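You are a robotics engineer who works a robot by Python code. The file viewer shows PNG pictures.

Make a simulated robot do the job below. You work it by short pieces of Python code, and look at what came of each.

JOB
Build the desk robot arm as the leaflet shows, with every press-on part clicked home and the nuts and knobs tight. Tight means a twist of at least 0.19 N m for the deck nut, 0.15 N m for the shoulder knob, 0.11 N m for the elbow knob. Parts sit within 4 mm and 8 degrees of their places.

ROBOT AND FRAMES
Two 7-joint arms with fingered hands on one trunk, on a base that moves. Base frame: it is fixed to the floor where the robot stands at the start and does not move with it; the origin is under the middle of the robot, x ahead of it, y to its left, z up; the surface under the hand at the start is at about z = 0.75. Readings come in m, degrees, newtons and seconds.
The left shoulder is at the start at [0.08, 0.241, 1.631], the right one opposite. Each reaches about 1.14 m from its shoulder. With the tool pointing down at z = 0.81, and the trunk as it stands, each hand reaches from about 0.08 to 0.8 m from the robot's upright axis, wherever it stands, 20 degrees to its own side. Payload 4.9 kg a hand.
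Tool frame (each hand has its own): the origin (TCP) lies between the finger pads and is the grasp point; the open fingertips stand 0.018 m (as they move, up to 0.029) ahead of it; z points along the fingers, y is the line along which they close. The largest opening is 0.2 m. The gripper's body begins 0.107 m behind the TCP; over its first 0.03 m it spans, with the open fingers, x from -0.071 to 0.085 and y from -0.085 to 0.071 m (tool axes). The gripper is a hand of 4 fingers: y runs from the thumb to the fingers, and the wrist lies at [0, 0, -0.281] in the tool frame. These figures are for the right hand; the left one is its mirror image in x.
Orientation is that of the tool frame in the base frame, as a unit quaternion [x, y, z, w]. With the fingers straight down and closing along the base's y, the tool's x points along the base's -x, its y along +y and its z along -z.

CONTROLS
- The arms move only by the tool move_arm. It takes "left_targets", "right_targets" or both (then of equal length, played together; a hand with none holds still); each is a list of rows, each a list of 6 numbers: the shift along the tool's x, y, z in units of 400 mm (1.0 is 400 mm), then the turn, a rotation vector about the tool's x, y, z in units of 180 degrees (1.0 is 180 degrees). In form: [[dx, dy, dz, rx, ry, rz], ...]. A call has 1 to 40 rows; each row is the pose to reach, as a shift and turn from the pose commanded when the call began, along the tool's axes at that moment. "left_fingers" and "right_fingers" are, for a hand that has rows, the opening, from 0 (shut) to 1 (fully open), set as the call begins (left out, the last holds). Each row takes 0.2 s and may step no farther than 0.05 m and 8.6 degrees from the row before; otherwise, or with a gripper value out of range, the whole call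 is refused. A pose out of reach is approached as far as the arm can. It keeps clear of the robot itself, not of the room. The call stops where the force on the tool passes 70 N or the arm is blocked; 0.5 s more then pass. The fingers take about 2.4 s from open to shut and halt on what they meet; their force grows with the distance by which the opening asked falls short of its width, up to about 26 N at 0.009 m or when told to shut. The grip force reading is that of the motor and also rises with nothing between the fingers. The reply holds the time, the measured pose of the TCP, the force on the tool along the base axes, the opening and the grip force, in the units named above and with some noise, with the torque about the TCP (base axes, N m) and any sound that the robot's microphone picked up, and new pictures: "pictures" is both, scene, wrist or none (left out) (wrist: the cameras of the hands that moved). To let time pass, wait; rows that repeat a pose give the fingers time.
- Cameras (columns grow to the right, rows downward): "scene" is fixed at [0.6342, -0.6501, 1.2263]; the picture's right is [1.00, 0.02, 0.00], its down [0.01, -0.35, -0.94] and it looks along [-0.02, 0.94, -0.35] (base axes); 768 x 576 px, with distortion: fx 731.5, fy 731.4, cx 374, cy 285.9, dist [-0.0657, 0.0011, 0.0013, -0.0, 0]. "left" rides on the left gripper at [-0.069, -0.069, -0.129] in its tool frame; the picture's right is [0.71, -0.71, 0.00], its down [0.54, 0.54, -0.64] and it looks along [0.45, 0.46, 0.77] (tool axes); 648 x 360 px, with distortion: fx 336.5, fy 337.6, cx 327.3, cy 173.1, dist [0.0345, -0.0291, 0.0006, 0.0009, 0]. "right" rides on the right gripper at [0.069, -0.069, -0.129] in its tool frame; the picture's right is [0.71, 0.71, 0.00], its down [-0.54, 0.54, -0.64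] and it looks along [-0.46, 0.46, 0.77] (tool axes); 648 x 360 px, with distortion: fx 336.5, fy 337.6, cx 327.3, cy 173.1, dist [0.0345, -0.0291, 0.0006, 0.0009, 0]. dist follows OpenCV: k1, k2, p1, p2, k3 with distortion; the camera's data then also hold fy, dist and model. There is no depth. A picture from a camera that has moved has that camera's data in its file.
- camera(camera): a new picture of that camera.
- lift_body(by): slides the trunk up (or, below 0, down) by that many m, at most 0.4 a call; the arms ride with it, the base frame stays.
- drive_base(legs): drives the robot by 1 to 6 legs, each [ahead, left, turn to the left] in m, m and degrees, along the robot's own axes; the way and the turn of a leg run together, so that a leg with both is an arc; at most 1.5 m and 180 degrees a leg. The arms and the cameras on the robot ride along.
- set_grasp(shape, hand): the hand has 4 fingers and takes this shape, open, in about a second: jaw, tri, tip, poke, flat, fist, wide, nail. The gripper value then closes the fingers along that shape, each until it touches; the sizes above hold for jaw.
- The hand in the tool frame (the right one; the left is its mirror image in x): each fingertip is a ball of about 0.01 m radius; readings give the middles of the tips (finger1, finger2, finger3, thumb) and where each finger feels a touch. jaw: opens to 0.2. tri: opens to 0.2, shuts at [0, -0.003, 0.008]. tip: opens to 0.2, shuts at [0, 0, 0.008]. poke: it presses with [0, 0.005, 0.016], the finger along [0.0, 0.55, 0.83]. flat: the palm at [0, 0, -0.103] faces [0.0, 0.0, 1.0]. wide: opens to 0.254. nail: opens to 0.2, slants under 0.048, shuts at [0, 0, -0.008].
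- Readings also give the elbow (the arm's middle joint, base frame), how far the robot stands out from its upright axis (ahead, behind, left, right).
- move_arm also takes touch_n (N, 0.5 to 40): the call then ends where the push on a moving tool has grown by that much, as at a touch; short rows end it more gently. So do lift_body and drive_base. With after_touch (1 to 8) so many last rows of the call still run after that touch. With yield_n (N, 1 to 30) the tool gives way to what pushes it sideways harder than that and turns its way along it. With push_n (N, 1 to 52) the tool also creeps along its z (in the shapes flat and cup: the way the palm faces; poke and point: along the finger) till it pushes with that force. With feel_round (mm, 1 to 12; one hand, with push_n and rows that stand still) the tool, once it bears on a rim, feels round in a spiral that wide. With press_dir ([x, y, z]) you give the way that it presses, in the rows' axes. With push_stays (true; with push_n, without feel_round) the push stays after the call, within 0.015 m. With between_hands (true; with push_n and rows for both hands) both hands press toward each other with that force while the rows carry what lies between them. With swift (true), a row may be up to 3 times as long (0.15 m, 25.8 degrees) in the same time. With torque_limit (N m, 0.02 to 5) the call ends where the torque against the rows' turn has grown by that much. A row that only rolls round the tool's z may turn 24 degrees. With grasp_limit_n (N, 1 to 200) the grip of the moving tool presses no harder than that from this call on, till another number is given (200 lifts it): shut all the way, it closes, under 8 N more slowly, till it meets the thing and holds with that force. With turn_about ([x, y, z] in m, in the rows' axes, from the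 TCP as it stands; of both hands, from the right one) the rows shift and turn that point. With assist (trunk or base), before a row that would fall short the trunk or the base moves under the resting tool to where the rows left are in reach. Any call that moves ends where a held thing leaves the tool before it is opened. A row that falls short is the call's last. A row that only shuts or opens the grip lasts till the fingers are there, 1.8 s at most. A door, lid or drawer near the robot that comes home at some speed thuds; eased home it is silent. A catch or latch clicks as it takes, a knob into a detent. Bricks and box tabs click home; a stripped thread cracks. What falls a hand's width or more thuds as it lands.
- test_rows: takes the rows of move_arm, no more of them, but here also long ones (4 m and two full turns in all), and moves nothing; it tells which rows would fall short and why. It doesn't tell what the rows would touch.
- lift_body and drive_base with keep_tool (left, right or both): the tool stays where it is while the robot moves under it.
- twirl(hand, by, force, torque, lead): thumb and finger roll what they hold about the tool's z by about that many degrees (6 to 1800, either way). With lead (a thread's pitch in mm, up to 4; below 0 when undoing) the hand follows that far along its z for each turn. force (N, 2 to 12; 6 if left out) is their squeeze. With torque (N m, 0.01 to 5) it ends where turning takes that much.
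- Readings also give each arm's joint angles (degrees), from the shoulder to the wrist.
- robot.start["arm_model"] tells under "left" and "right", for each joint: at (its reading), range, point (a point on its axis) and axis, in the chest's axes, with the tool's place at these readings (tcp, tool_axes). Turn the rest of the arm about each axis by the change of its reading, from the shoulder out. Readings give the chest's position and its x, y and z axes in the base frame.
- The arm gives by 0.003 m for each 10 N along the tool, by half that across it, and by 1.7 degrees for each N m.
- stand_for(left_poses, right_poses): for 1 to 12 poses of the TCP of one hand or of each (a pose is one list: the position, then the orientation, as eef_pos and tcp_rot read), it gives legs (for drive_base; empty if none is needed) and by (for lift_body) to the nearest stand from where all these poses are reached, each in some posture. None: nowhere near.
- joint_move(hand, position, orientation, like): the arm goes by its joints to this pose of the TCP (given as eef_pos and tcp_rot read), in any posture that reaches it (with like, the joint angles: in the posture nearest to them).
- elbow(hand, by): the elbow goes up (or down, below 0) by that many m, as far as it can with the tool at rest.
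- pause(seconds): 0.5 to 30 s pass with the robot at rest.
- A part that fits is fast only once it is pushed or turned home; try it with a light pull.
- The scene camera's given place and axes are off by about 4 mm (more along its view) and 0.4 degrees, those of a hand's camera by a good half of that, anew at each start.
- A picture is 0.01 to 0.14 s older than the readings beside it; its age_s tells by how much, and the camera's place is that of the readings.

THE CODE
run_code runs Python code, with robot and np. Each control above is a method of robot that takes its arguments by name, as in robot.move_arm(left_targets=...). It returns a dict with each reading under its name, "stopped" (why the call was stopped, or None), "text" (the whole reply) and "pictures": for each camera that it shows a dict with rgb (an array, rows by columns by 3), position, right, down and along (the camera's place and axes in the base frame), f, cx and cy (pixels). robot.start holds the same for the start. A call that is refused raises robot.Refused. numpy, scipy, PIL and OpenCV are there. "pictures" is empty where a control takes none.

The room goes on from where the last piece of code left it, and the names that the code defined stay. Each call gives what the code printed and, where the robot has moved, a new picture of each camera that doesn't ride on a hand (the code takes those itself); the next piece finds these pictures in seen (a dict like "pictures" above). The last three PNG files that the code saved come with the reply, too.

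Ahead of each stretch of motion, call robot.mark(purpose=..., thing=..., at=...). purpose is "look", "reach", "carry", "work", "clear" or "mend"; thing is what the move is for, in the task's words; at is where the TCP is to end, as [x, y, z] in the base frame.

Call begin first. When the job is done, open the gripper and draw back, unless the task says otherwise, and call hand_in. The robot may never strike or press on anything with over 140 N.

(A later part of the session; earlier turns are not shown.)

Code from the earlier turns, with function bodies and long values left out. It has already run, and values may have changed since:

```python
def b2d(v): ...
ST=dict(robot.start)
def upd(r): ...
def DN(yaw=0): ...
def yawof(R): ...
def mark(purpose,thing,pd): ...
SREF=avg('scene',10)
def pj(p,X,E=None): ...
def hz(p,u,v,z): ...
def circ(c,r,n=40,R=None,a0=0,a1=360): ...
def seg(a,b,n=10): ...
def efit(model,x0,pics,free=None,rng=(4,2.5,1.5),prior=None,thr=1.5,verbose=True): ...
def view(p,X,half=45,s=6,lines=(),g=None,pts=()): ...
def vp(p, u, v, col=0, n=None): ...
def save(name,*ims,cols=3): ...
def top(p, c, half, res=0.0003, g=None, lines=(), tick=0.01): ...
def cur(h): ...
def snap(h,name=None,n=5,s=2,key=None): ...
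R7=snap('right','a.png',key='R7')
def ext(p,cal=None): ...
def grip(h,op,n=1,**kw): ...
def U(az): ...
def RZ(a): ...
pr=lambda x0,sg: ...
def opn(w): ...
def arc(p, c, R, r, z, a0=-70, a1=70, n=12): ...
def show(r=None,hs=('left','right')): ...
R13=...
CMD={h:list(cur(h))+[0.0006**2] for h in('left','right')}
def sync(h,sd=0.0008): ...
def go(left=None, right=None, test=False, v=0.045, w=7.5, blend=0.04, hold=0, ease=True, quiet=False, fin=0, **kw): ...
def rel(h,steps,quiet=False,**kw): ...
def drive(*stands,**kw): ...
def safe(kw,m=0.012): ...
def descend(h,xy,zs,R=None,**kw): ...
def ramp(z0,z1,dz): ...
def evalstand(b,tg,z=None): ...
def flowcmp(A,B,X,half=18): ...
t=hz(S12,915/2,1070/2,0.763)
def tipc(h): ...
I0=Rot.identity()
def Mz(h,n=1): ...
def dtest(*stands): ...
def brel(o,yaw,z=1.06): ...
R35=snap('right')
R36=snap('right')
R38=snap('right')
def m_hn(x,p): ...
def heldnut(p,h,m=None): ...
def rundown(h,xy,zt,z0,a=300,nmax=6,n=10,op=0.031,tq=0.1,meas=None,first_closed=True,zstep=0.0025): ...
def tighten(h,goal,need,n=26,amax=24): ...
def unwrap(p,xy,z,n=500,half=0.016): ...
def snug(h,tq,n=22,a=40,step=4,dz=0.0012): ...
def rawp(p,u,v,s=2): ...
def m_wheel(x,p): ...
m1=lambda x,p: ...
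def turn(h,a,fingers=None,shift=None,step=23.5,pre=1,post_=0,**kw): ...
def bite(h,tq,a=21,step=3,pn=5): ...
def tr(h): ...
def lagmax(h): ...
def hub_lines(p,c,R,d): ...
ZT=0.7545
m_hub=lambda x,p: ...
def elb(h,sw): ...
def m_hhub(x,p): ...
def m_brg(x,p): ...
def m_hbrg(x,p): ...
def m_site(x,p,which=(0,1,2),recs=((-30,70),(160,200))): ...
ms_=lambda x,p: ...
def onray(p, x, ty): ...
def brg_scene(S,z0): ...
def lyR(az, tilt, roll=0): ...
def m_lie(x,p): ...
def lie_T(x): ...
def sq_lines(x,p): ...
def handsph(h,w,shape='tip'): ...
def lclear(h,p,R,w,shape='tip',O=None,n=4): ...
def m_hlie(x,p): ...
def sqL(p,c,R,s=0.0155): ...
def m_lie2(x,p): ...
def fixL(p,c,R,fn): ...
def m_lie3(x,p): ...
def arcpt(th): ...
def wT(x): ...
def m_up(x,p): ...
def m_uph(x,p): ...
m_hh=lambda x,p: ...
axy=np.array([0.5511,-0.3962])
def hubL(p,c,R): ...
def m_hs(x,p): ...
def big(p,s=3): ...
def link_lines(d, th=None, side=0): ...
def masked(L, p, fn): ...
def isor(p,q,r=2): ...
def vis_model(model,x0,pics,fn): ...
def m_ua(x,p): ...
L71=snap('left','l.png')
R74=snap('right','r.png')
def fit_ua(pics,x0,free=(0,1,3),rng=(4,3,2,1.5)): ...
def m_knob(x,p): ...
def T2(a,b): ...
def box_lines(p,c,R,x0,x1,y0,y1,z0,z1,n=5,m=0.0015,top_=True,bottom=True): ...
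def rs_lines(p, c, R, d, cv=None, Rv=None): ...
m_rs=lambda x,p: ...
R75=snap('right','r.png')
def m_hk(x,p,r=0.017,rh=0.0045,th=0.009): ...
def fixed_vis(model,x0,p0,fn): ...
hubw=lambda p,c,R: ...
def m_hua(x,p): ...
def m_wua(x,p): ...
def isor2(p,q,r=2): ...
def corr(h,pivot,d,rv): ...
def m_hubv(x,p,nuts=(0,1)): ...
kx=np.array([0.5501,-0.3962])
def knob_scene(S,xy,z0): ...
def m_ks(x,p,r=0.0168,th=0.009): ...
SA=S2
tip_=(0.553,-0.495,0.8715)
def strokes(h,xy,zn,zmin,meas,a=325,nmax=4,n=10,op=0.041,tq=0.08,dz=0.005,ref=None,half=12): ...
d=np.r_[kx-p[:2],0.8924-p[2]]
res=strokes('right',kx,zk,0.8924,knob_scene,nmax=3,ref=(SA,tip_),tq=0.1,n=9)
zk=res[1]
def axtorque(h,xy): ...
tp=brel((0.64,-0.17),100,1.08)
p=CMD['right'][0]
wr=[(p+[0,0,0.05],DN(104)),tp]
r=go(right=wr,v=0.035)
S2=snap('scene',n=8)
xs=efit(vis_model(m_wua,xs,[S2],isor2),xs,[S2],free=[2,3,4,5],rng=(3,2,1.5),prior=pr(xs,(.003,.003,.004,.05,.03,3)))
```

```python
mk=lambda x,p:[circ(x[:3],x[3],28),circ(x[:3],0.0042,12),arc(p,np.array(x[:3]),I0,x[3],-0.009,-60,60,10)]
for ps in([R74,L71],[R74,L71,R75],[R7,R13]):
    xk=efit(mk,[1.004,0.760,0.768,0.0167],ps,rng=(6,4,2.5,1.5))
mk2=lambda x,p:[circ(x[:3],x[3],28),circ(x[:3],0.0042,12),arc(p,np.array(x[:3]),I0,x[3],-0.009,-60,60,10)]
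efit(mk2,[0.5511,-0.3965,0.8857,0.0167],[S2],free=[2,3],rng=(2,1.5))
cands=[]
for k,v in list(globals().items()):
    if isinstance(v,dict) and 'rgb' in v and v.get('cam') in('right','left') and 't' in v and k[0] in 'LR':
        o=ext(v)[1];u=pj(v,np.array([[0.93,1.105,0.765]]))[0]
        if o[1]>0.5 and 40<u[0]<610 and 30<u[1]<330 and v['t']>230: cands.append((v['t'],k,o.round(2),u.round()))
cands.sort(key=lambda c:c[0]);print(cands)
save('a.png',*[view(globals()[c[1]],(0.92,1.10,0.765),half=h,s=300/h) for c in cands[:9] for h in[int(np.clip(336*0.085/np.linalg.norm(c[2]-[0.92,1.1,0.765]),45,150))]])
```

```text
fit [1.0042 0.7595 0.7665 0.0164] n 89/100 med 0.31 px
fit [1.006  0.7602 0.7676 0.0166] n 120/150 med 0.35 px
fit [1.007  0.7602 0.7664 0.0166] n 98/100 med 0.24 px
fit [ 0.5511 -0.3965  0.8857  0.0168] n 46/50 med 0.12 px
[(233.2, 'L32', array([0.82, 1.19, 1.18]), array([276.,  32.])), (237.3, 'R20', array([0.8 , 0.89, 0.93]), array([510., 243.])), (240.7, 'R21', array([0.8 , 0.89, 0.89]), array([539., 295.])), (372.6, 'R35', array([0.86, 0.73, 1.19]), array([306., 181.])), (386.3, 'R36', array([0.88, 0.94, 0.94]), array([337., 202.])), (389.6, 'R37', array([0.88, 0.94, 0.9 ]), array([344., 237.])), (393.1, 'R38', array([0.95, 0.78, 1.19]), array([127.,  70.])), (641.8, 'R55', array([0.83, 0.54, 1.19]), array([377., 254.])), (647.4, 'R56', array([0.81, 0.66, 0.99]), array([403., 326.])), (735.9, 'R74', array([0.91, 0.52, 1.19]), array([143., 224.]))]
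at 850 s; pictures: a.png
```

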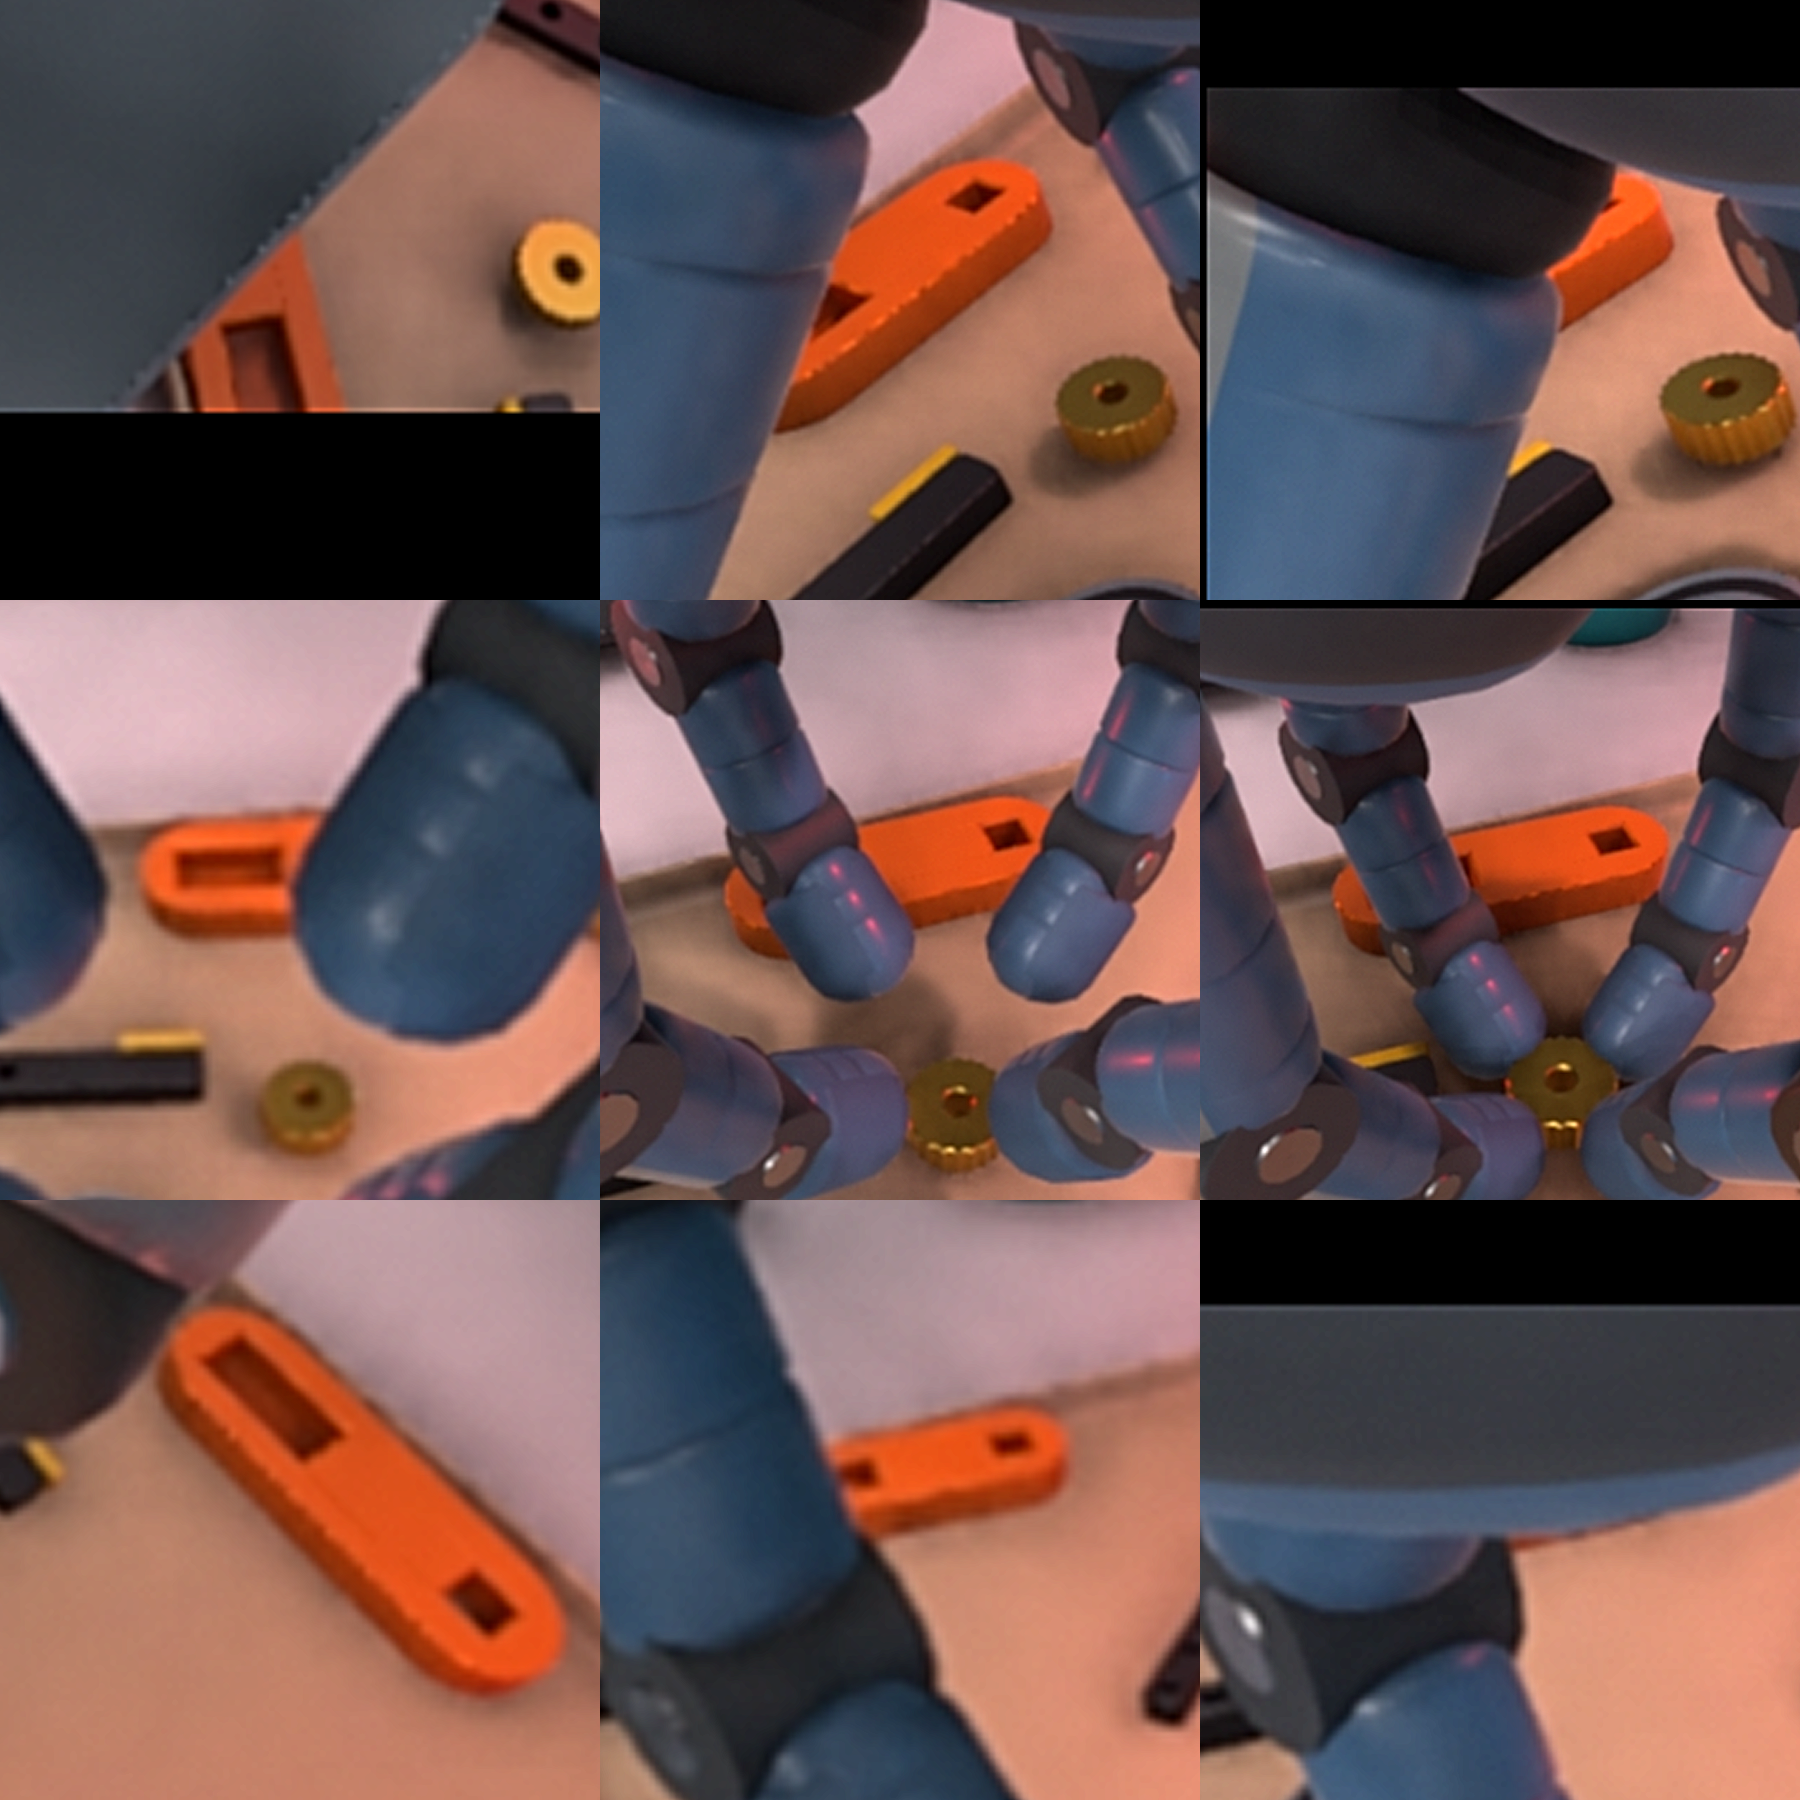

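```python
def m_fa(x,p):
    R=RZ(x[3]);return [x[:3]+R.apply(l) for l in link_lines(x[4:11],x[2]-ZT,1)]
view(R38,(0.92,1.10,0.765),half=54,s=300/54);print(R38['A'])
h=int(np.clip(336*0.085/np.linalg.norm(np.array([0.95,0.78,1.19])-[0.92,1.1,0.765]),45,150));view(R38,(0.92,1.10,0.765),half=h,s=300/h)
Q=[hz(R38,*vp(R38,u,v-1200),0.7665) for u,v in[(481,1603),(240,1336),(203,1360),(305,1460),(345,1435),(557,1665),(170,1325)]];print(np.round(Q,4))
yw=np.degrees(np.arctan2(*(np.mean(Q[1:5],0)-Q[0])[1::-1]));print(yw)
x0=np.array([*Q[0],yw,0.016,0,0.07,0.012,0.05,0.078,0.013])
for it in range(3):
    m=vis_model(m_fa,x0,[R38,R35,R36],isor2)
    xf=efit(m,x0,[R38,R35,R36],rng=(4,3,2,1.5) if it<2 else (2,1.5),prior=pr(x0,(.005,.005,.002,5,.003,.003,.01,.003,.01,.01,.003)));x0=xf
save('a.png',view(R38,(0.92,1.10,0.765),half=60,s=7.5,lines=m_fa(xf,R38)),view(R36,(0.92,1.10,0.765),half=110,s=4,lines=m_fa(xf,R36)),top(R38,(0.92,1.10,0.764),0.09,res=0.0002),top(R74,(0.87,1.09,0.764),0.09,res=0.0002),cols=2)
```

```text
[[  -5.5556    0.     1055.0277]
 [   0.       -5.5556  715.1415]]
[[0.9571 1.1136 0.7665]
 [0.8842 1.1214 0.7665]
 [0.8841 1.1083 0.7665]
 [0.9141 1.1081 0.7665]
 [0.9147 1.1215 0.7665]
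 [0.9745 1.1159 0.7665]
 [0.8733 1.109  0.7665]]
178.81999304271997
fit [  0.9573   1.1141   0.7659 178.8211   0.0172   0.0006   0.0656   0.0111   0.0428   0.0736   0.0144] n 190/202 med 0.23 px
fit [  0.9573   1.1141   0.766  178.7995   0.0172   0.0006   0.0657   0.0111   0.0428   0.0735   0.0144] n 209/220 med 0.25 px
fit [  0.9572   1.1141   0.766  178.8203   0.0172   0.0005   0.0658   0.0111   0.0428   0.0735   0.0144] n 209/219 med 0.24 px
at 850 s; pictures: a.png
```

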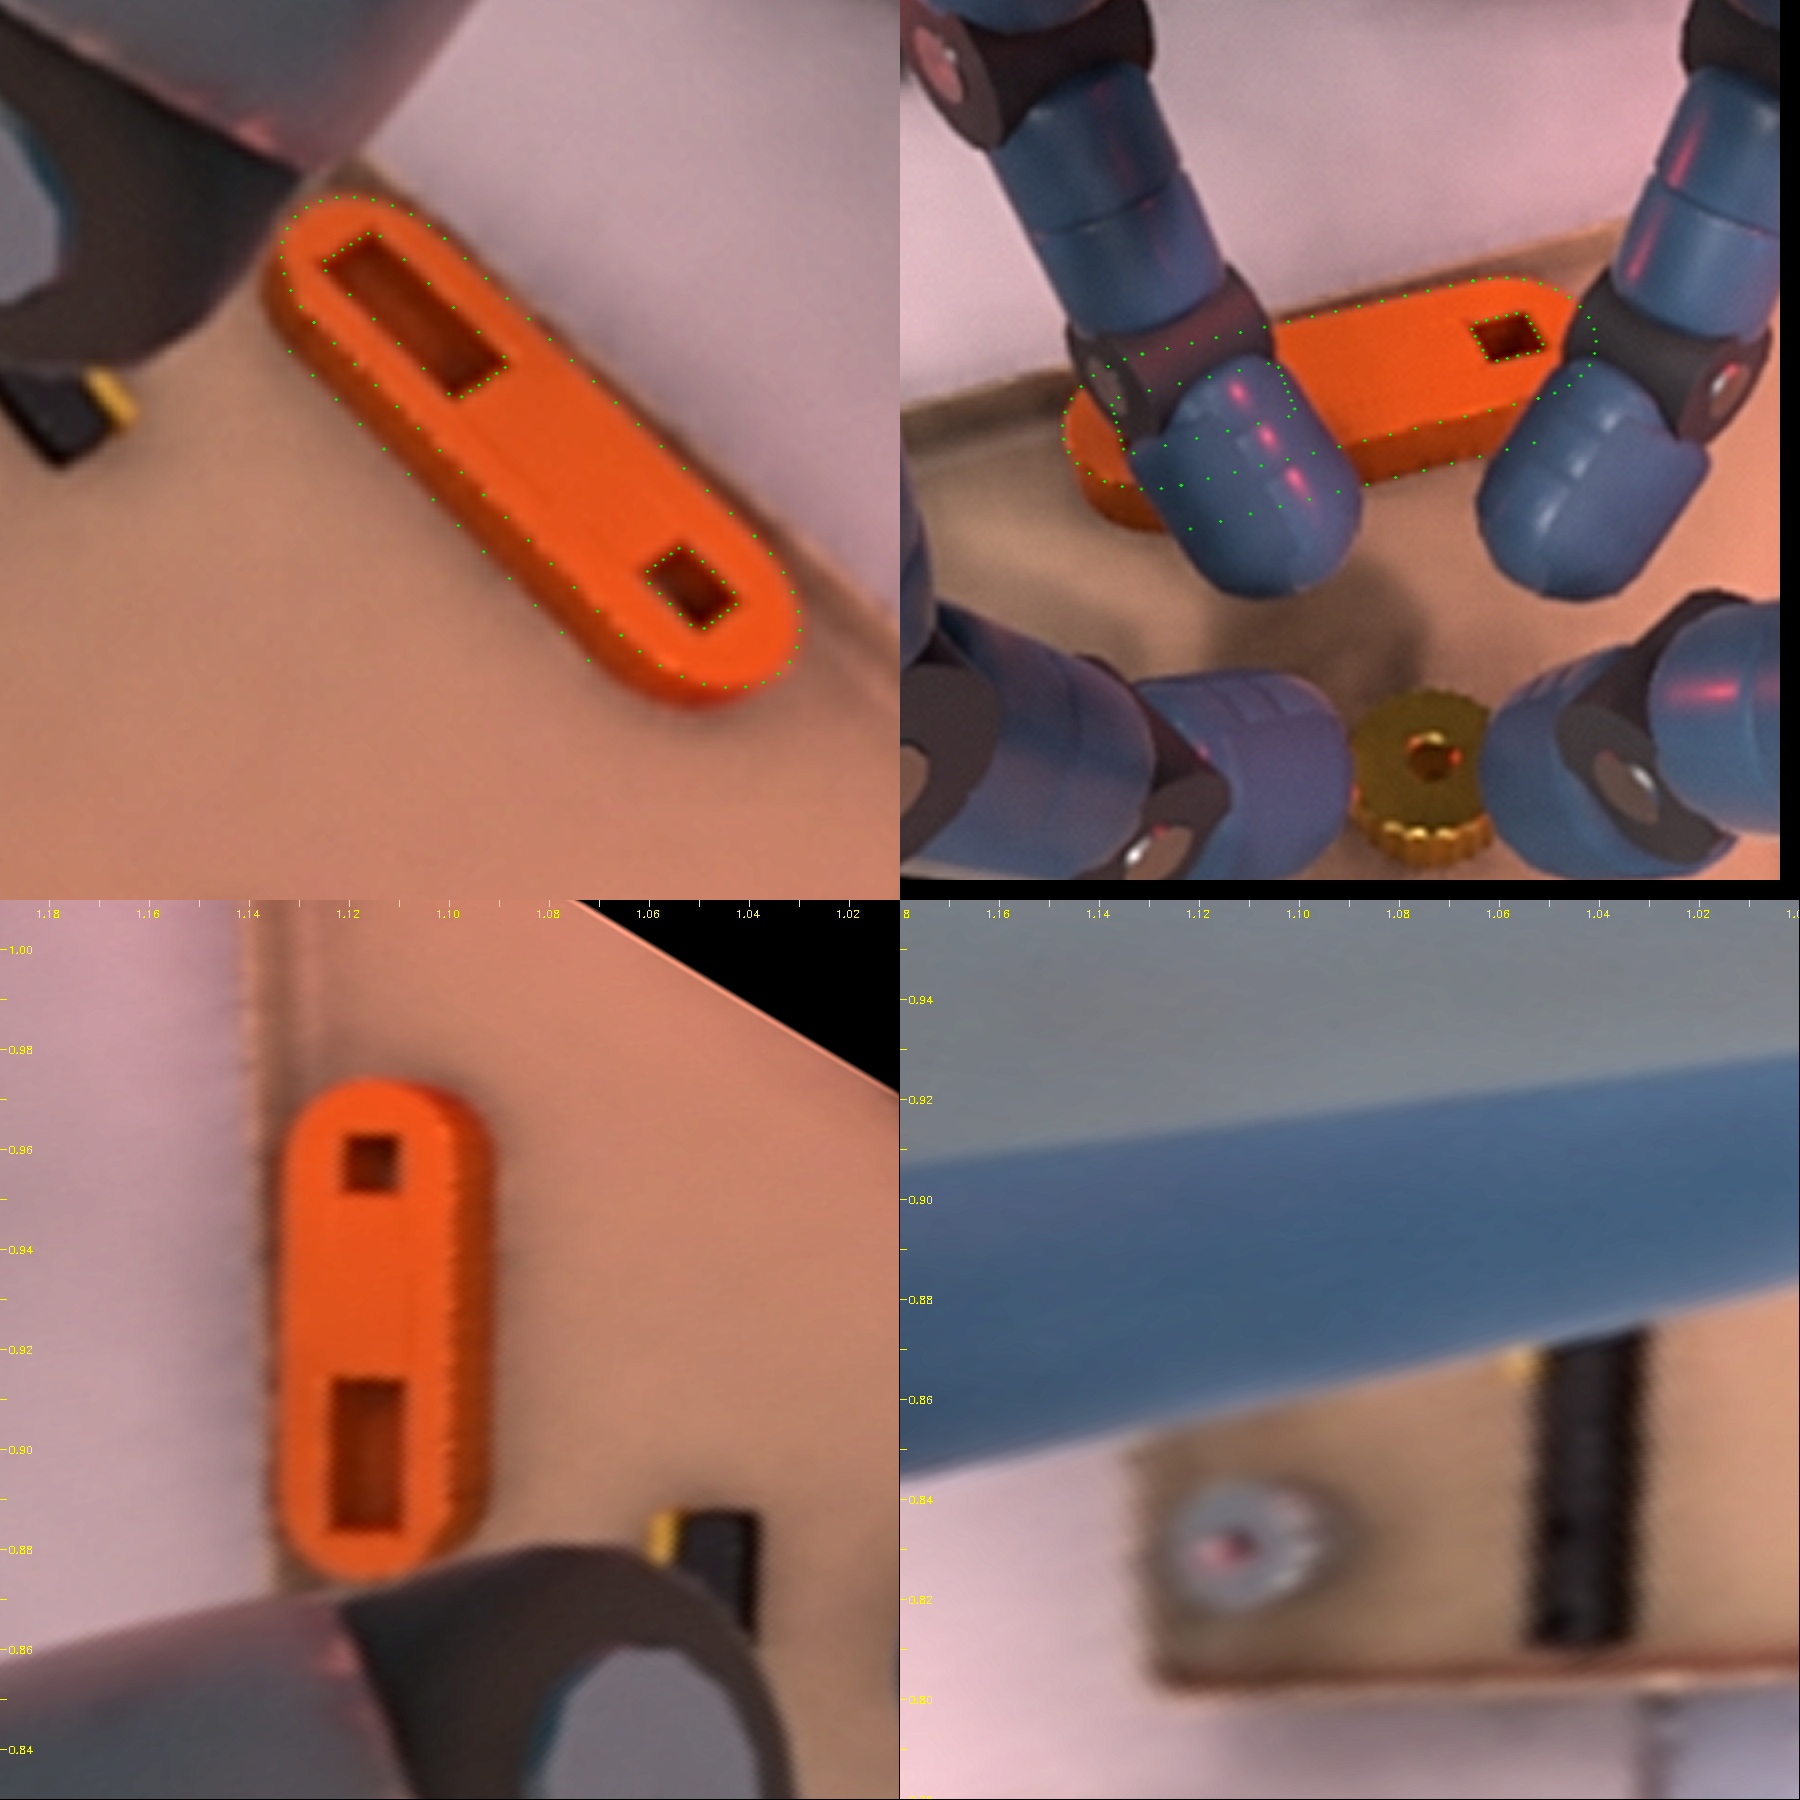

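```python
FA=xf[4:11].copy()
for b in [(0.27,0.82,-10),(0.27,0.86,-8),(0.27,0.90,-5),(0.25,0.88,-10),(0.22,0.88,-5)]:
    print(b,dtest(b)[:3],evalstand(b,[('left',(0.924,1.115,0.774),-271),('left',(0.924,1.115,0.774),-91),('right',(0.937,0.74,0.789),105)]))
print(yawof(CMD['left'][1]))
save('a.png',top(R74,(0.92,1.22,0.76),0.2,res=0.0005),top(R38,(0.92,1.22,0.76),0.2,res=0.0005))
```

```text
(0.27, 0.82, -10) ('leaflet', 0.067, 0.16) [('l', 'e0.0 q4 92 q7 -133', ('mug', 0.039, 0.07)), ('l', 'e0.0 q4 92 q7 46', ('mug', 0.039, 0.071)), ('r', 'e0.0 q4 71 q7 -135', ('ferns', 0.129, 0.151))]
(0.27, 0.86, -8) ('ferns', 0.07, 0.143) [('l', 'e0.0 q4 91 q7 -129', ('mug', 0.039, 0.084)), ('l', 'e0.0 q4 91 q7 50', ('mug', 0.039, 0.084)), ('r', 'e0.0 q4 75 q7 -136', ('ferns', 0.129, 0.147))]
(0.27, 0.9, -5) ('ferns', 0.072, 0.133) [('l', 'e0.0 q4 89 q7 -125', ('mug', 0.039, 0.095)), ('l', 'e0.0 q4 89 q7 54', ('mug', 0.039, 0.096)), ('r', 'e0.0 q4 79 q7 -136', ('ferns', 0.129, 0.145))]
(0.25, 0.88, -10) ('ferns', 0.071, 0.136) [('l', 'e0.0 q4 89 q7 -128', ('mug', 0.039, 0.086)), ('l', 'e0.0 q4 89 q7 50', ('mug', 0.039, 0.086)), ('r', 'e0.0 q4 70 q7 -142', ('ferns', 0.129, 0.132))]
(0.22, 0.88, -5) ('monitor', 0.034, 0.034) [('l', 'e0.0 q4 80 q7 -133', ('mug', 0.039, 0.07)), ('l', 'e0.0 q4 80 q7 46', ('mug', 0.039, 0.07)), ('r', 'e0.0 q4 68 q7 -144', ('monitor', 0.128, 0.128))]
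-200.17452539633086
at 850 s; pictures: a.png
```

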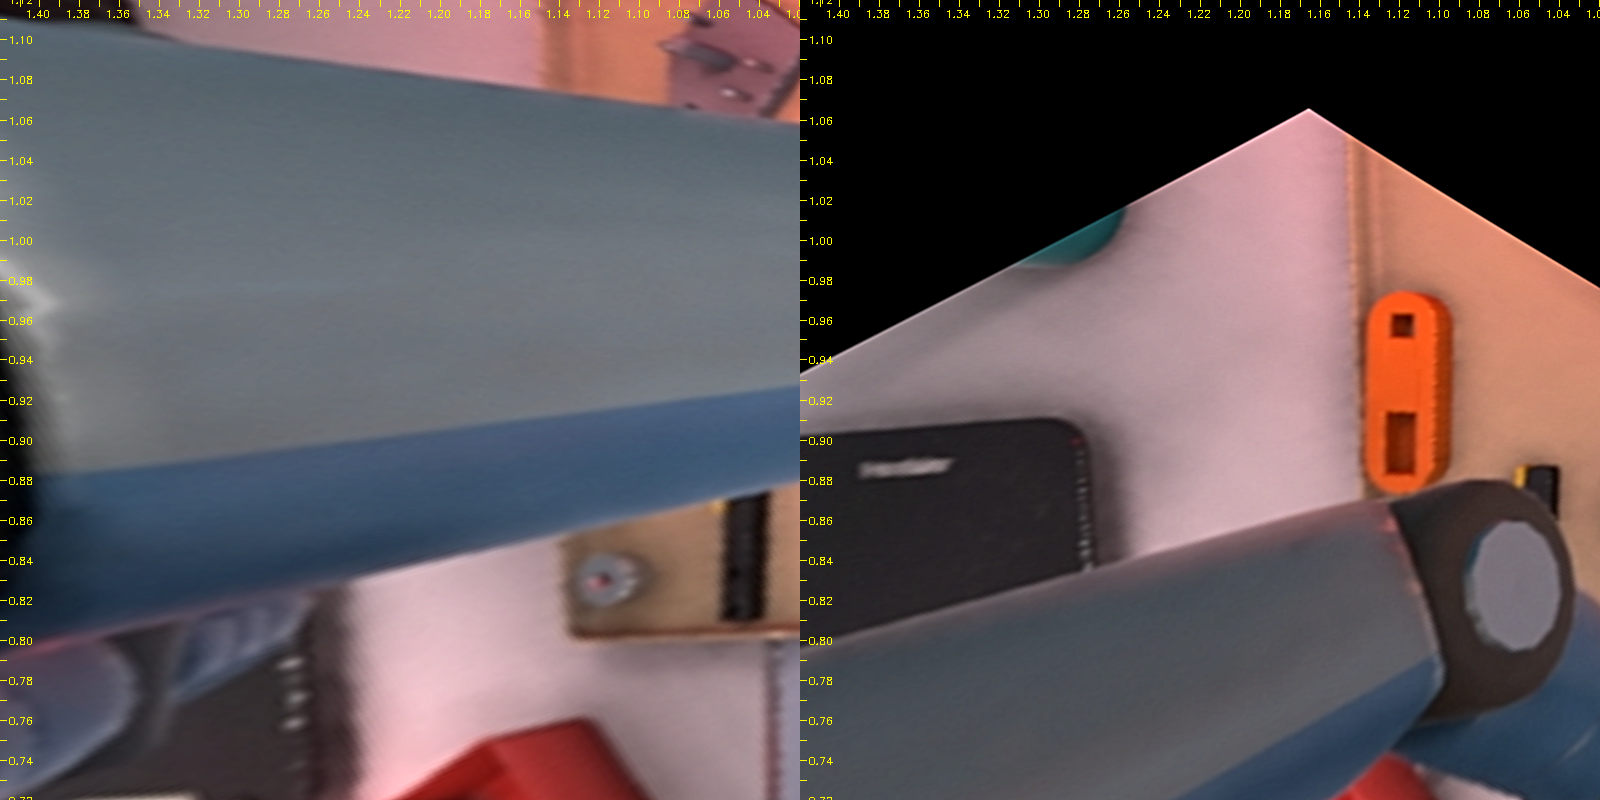

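```python
mark('reach','elbow servo',(0.937,0.74,0.789))
r=drive((0.27,0.86,-8))
L80=snap('left','l.png');R80=snap('right','r.png')
```

```text
drive clearance ('ferns', 0.07, 0.144)
L t856.3 [0.9326 1.0606 1.0674] yaw -192.5 tilt 0.1 F [ 0.4 -1.  -0.2] M [-0.01  0.01 -0.03] op 0.0113 g 0.0  sw 96 q7 -42
R t856.3 [0.8755 0.5936 1.0792] yaw -252.4 tilt 0.2 F [ 0.2 -1.3  0.1] M [ 0.02 -0.02  0.02] op 0.0468 g 0.1  sw 119 q7 -140
base [ 0.26   0.844 -7.445] z 1.4315
at 856 s; pictures: scene, l.png, r.png
```

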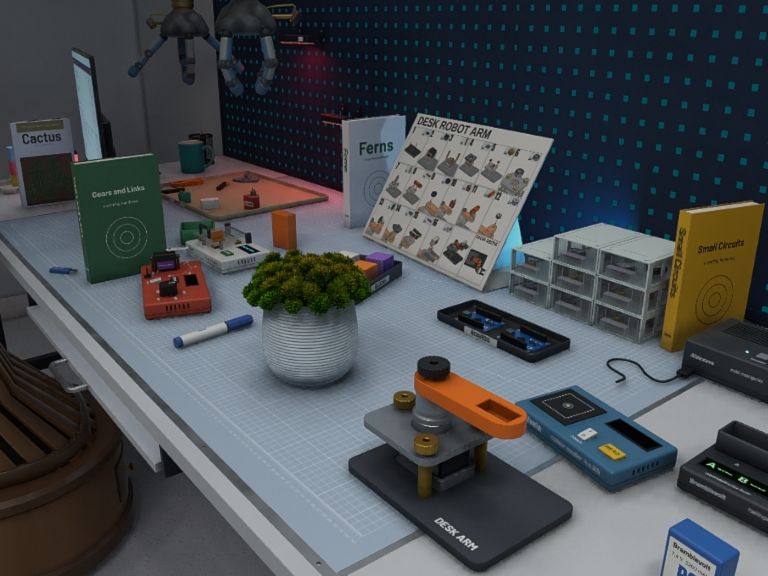

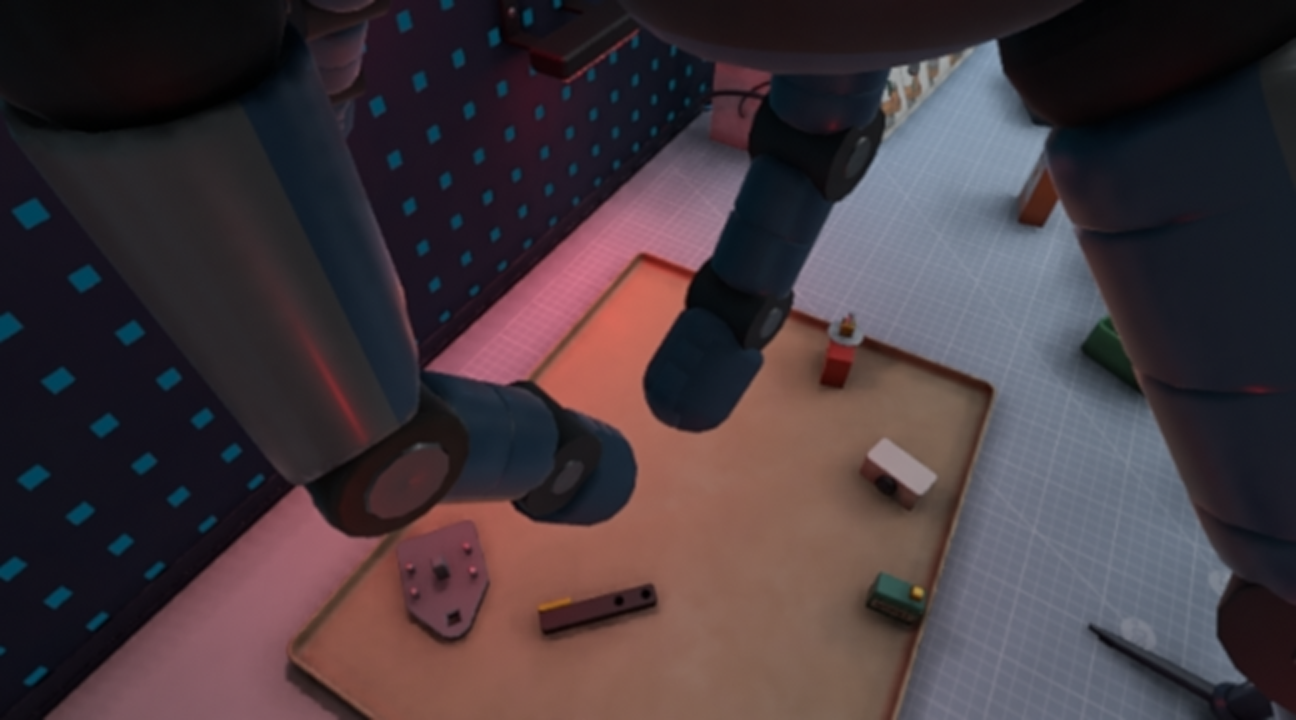

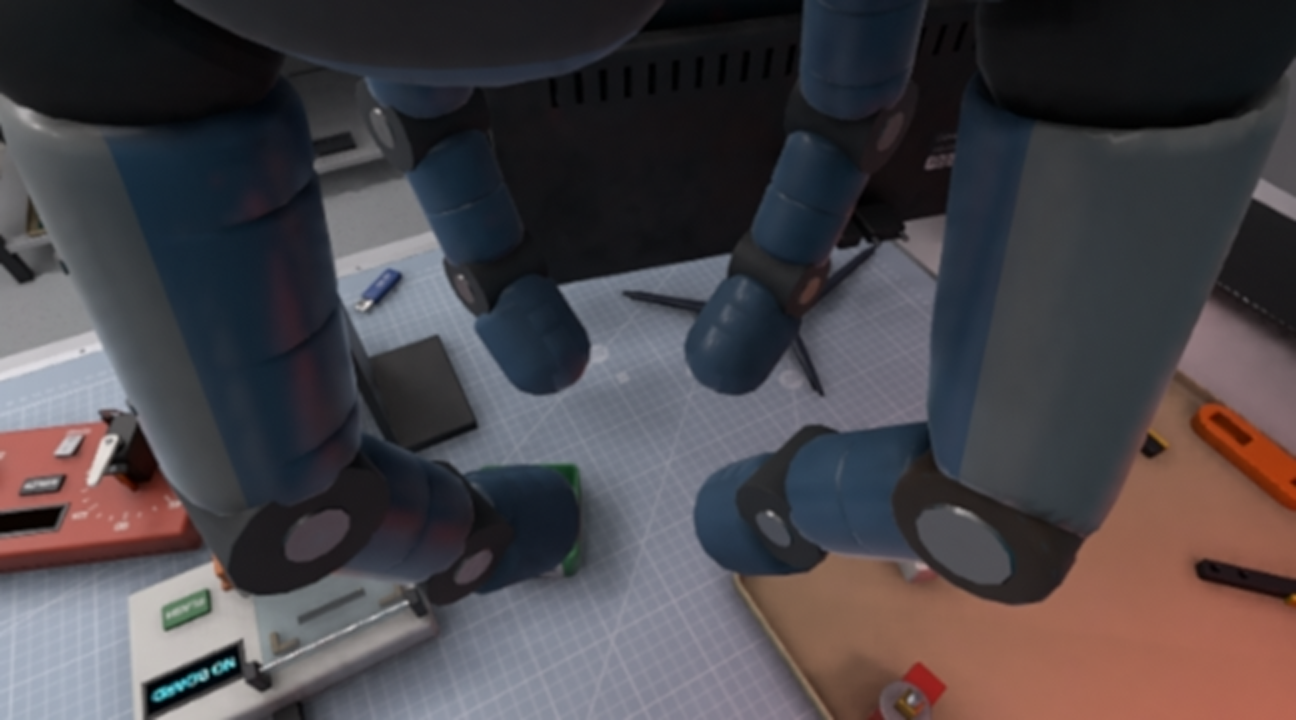

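```python
gs=np.array([0.940,0.731,0])-0.009*U(-75);gf=xf[:3]+0.033*U(xf[3])
wr=[(np.r_[gs[:2]+[-0.015,-0.03],0.96],DN(106)),(np.r_[gs[:2],0.88],DN(105)),(np.r_[gs[:2],0.835],DN(105))]
wl=[(np.r_[gf[:2],0.93],DN(-255)),(np.r_[gf[:2],0.86],DN(-271.2)),(np.r_[gf[:2],0.805],DN(-271.2))]
safe(dict(left=wl,right=wr))
r=go(left=wl,right=wr,v=0.03,fin=1,left_fingers=opn(0.110),right_fingers=opn(0.054));tr('left');tr('right')
L81=snap('left','l.png');R81=snap('right','r.png')
x0=xf.copy();x0[2]=0.7665
for it in range(2): x0=efit(vis_model(m_fa,x0,[L81],isor2),x0,[L81],free=[0,1,3],rng=(6,4,2.5,1.5) if it==0 else(2,1.5))
xf1=x0
x0=np.array([0.940,0.731,ZT,-75,0.029,0.010,0.0195,0.034,0.014,0.037,0.010,0.048,0.060]);xv=x0.copy()
save('a.png',view(L81,gf,half=150,s=3,lines=m_fa(xf1,L81)),view(R81,np.r_[gs[:2],0.785],half=75,s=6,lines=m_rs(x0,R81)))
```

```text
check left ('mug', 0.039) monitor 0.082 ikerr 0.00 q [  59   71 -117   93   68  -66 -130]
 check right ('ferns', 0.116) monitor 0.176 ikerr 0.00 q [  12   85 -128   79   92  -52 -135]
14 every row is in reach
L t860.1 [0.9242 1.1174 0.8049] yaw 88.4 tilt 0.4 F [-0.4 -0.5 -0.5] M [-0.01  0.01 -0.02] op 0.1101 g 0.0  sw 102 q7 -129
R t860.1 [0.9369 0.7372 0.8359] yaw -255.1 tilt 0.1 F [-0.1  0.1 -0.2] M [-0.02 -0.01  0.03] op 0.0546 g 0.0  sw 115 q7 -134
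   err [[-0.0, 2.7, -0.1], [-0.8, -2.4, 0.9]]
      r [146.   63.9 145.8  65. ] ang [-0.  0.  0. -0.] z [-12.5   8.3 -12.5   8.4]
      r [38.1 35.9 35.6 36.4] ang [-1.  0.  1.  0.] z [8.1 8.8 8.2 8.7]
fit [  0.9605   1.1146   0.7665 178.9553   0.0172   0.0005   0.0658   0.0111   0.0428   0.0735   0.0144] n 72/93 med 0.43 px
fit [  0.9605   1.1146   0.7665 178.9458   0.0172   0.0005   0.0658   0.0111   0.0428   0.0735   0.0144] n 87/108 med 0.37 px
at 860 s; pictures: scene, l.png, r.png, a.png
```

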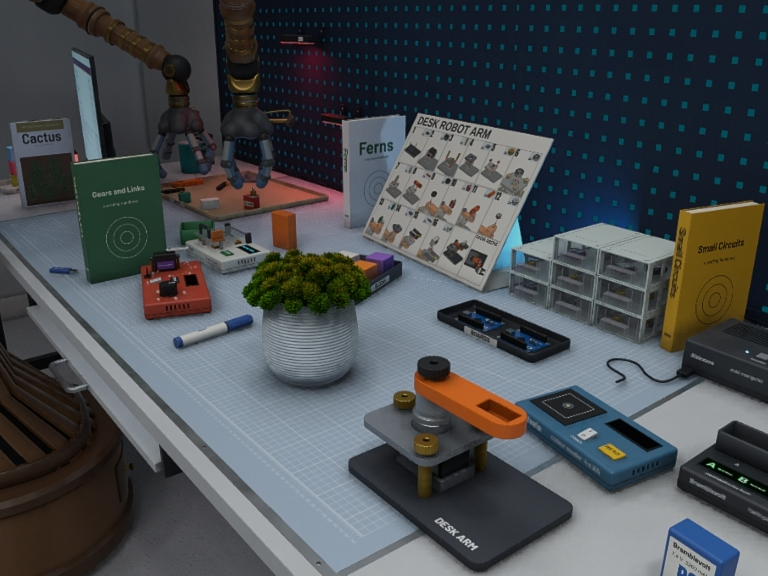

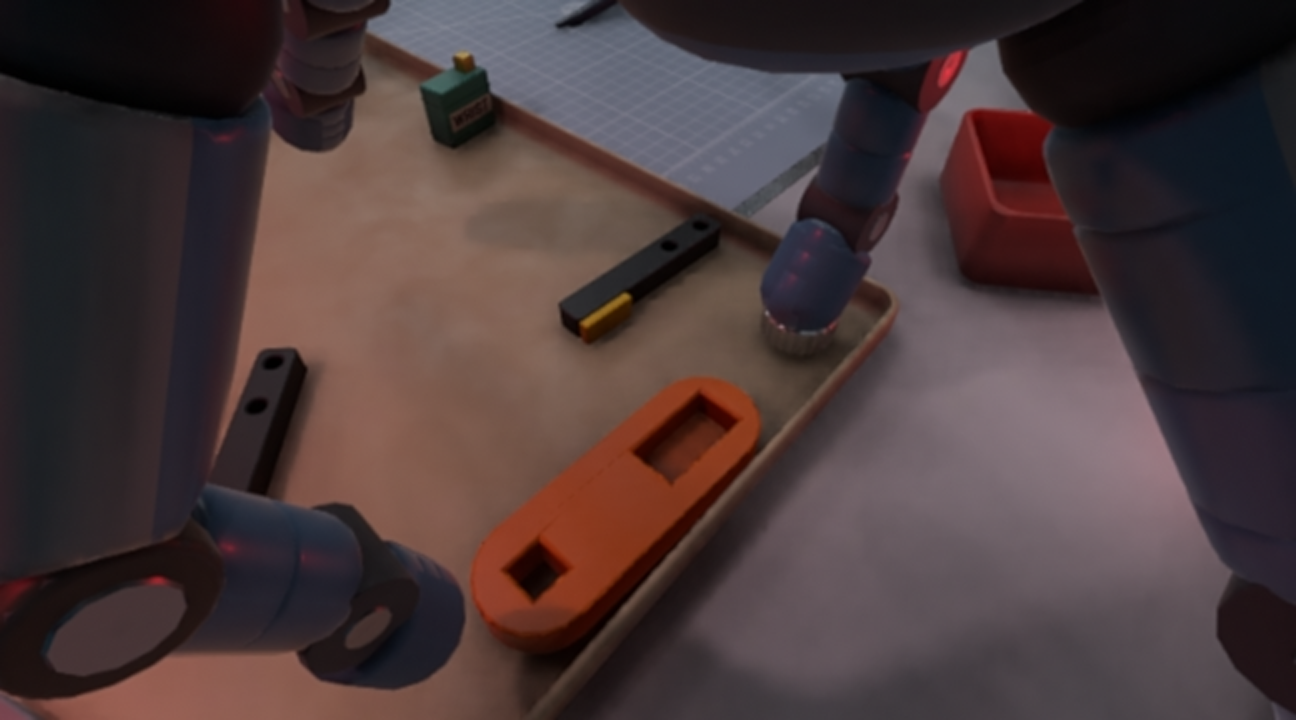

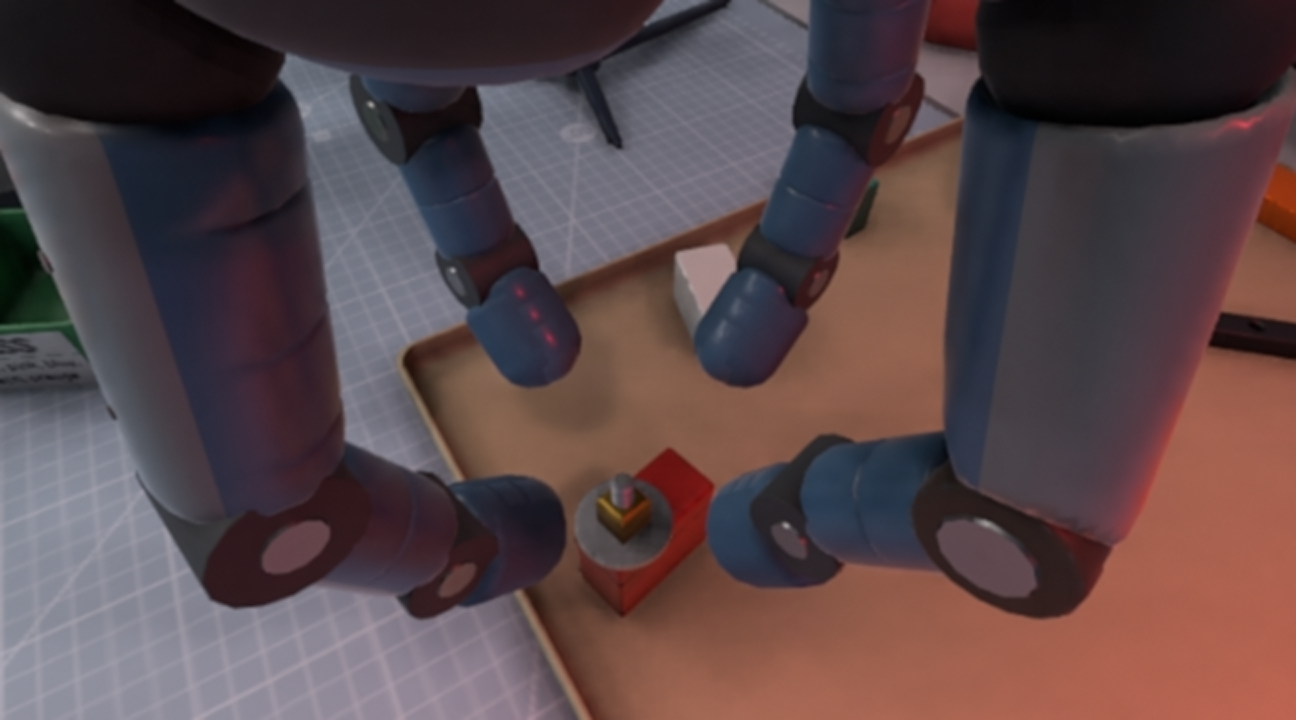

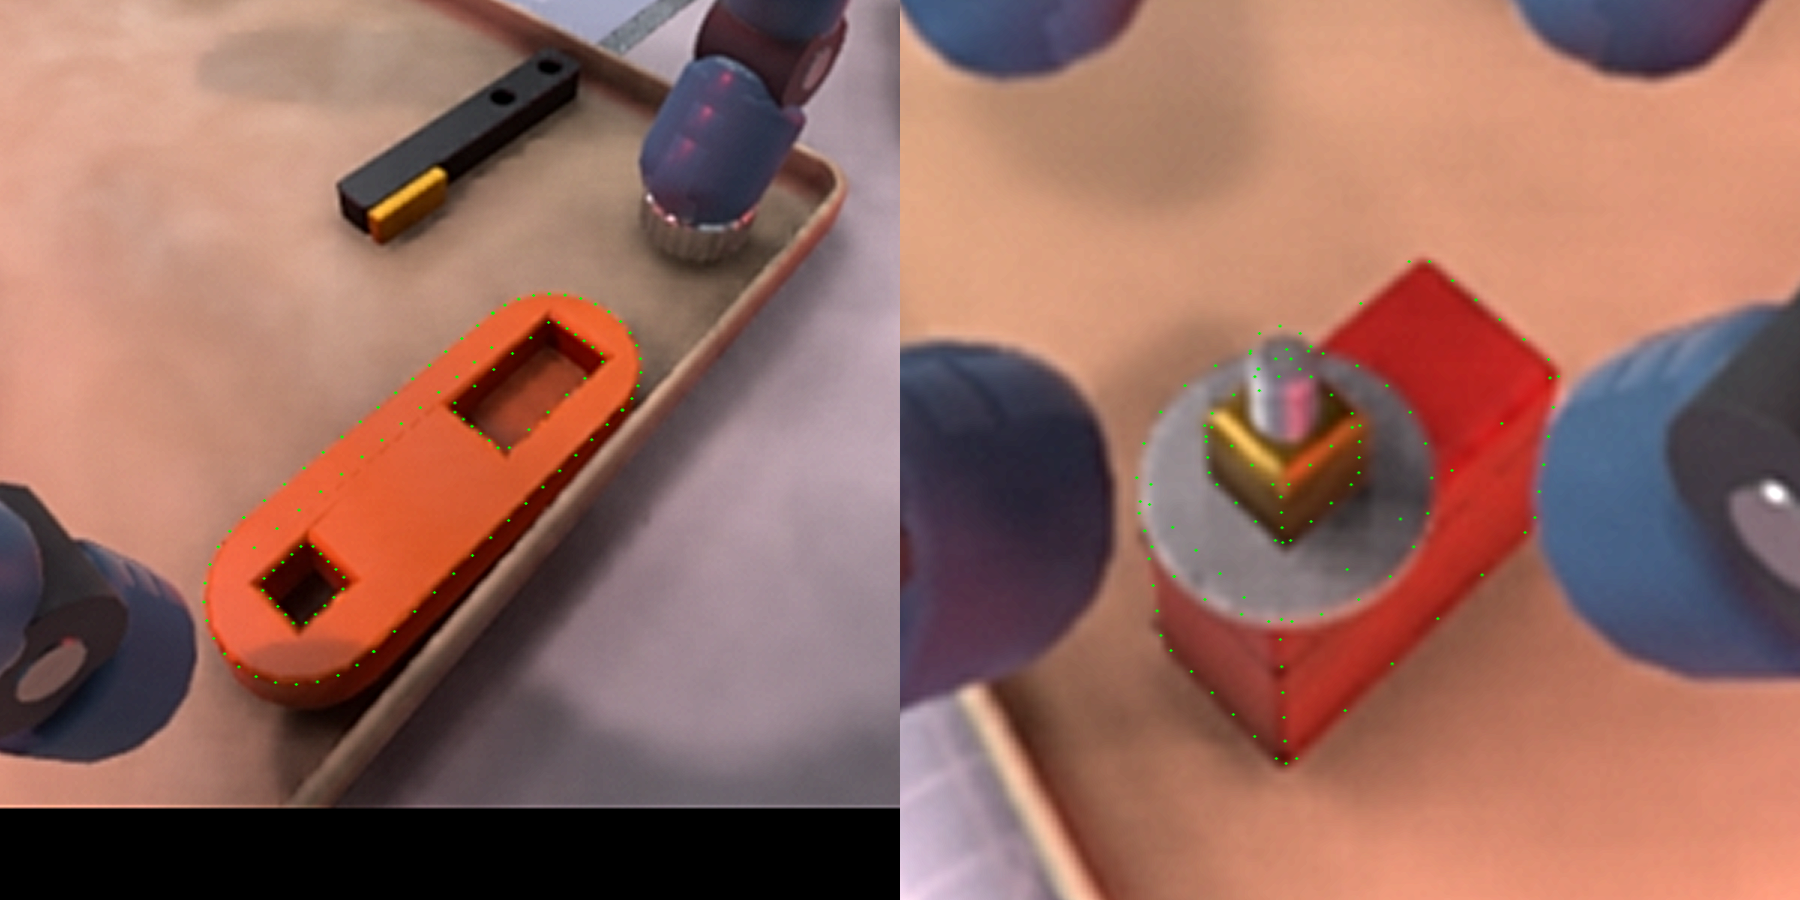

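```python
def rs_vis(d):
    a,b,w,H,rd,zd,s,zs,zt=d
    return [seg((-a,-w/2+.002,H),(-a,w/2-.002,H),5),seg((-a+.002,-w/2,H),(-0.016,-w/2,H),4),seg((-a+.002,w/2,H),(-0.016,w/2,H),4),seg((-a+.004,w/2,0),(b-.002,w/2,0),8),seg((b,-w/2+.002,0),(b,w/2-.002,0),5),seg((b,w/2,0.003),(b,w/2,0.02),4),circ((0,0,zd),rd,28),
            seg((s/2,-s/2+.001,zd),(s/2,s/2-.001,zd),3),seg((-s/2+.001,s/2,zd),(s/2-.001,s/2,zd),3),seg((-s/2,s/2,zd+.001),(-s/2,s/2,zs-.002),3),seg((s/2,-s/2,zd+.001),(s/2,-s/2,zs-.002),3)]
m_rs2=lambda x,p:[x[:3]+RZ(x[3]).apply(l) for l in rs_vis(x[4:])]
xr_=efit(m_rs2,x0,[R81],free=[0,1,3,4,5,6,7,8,9,10],rng=(3,2,1.5),prior=pr(x0,(.003,.003,.001,3,.001,.001,.0005,.001,.001,.001,.001,.002,.002)));RS=xr_[4:].copy()
save('a.png',view(R81,np.r_[gs[:2],0.785],half=75,s=6,lines=m_rs2(xr_,R81)))
gs=xr_[:3]-0.009*U(xr_[3]);gf=xf1[:3]+0.0332*U(xf1[3])
offl=tipc('left')-cur('left')[0][:2];offr=tipc('right')-cur('right')[0][:2];print(gs,gf,offl,offr)
Rl=DN(xf1[3]-90);Rr=DN(xr_[3]+180)
pl=np.r_[gf[:2]-offl,0.7755];pr_=np.r_[gs[:2]-offr,0.7890]
r=go(left=[(pl+[0,0,0.02],Rl),(pl,Rl)],right=[(pr_+[0,0,0.03],Rr),(pr_,Rr)],v=0.005,blend=0.005,touch_n=3)
r=descend('left',CMD['left'][0][:2],ramp(CMD['left'][0][2],0.7705,0.001),touch_n=2)
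L82=snap('left','l.png');R82=snap('right','r.png')
```

```text
fit [  0.94     0.7315   0.7545 -75.6677   0.029    0.011    0.0197   0.033    0.0145   0.0356   0.0104   0.048    0.06  ] n 67/70 med 0.13 px
[0.9378 0.7402 0.7545] [0.9274 1.1152 0.7665] [0.0006 0.0001] [ 0.0006 -0.0011]
L t862.8 [0.926  1.114  0.7756] yaw 88.8 tilt 0.1 F [ 0.2 -0.5 -0.7] M [ 0.05 -0.02  0.02] op 0.1101 g 0.0  sw 102 q7 -128
R t862.8 [0.9366 0.744  0.7887] yaw -255.7 tilt 0.1 F [-0.1  0.1  1. ] M [-0.02  0.02 -0.03] op 0.0546 g 0.2  sw 114 q7 -135
   err [[-0.8, -1.1, 0.1], [-0.6, 2.6, -0.3]]
STOPPED: stopped in row 3 (left hand): the force on the tool changed by as much as was asked; the commanded pose now lies on the row's line, as far along as the tool got
L t864.0 [0.9268 1.1156 0.7752] yaw 88.8 tilt 0.1 F [-0.   0.3  2.6] M [0.03 0.15 0.03] op 0.1095 g 0.0 touch - (-0.9,65.0,19.5) - - sw 102 q7 -129
at 864 s; pictures: scene, a.png, l.png, r.png
```

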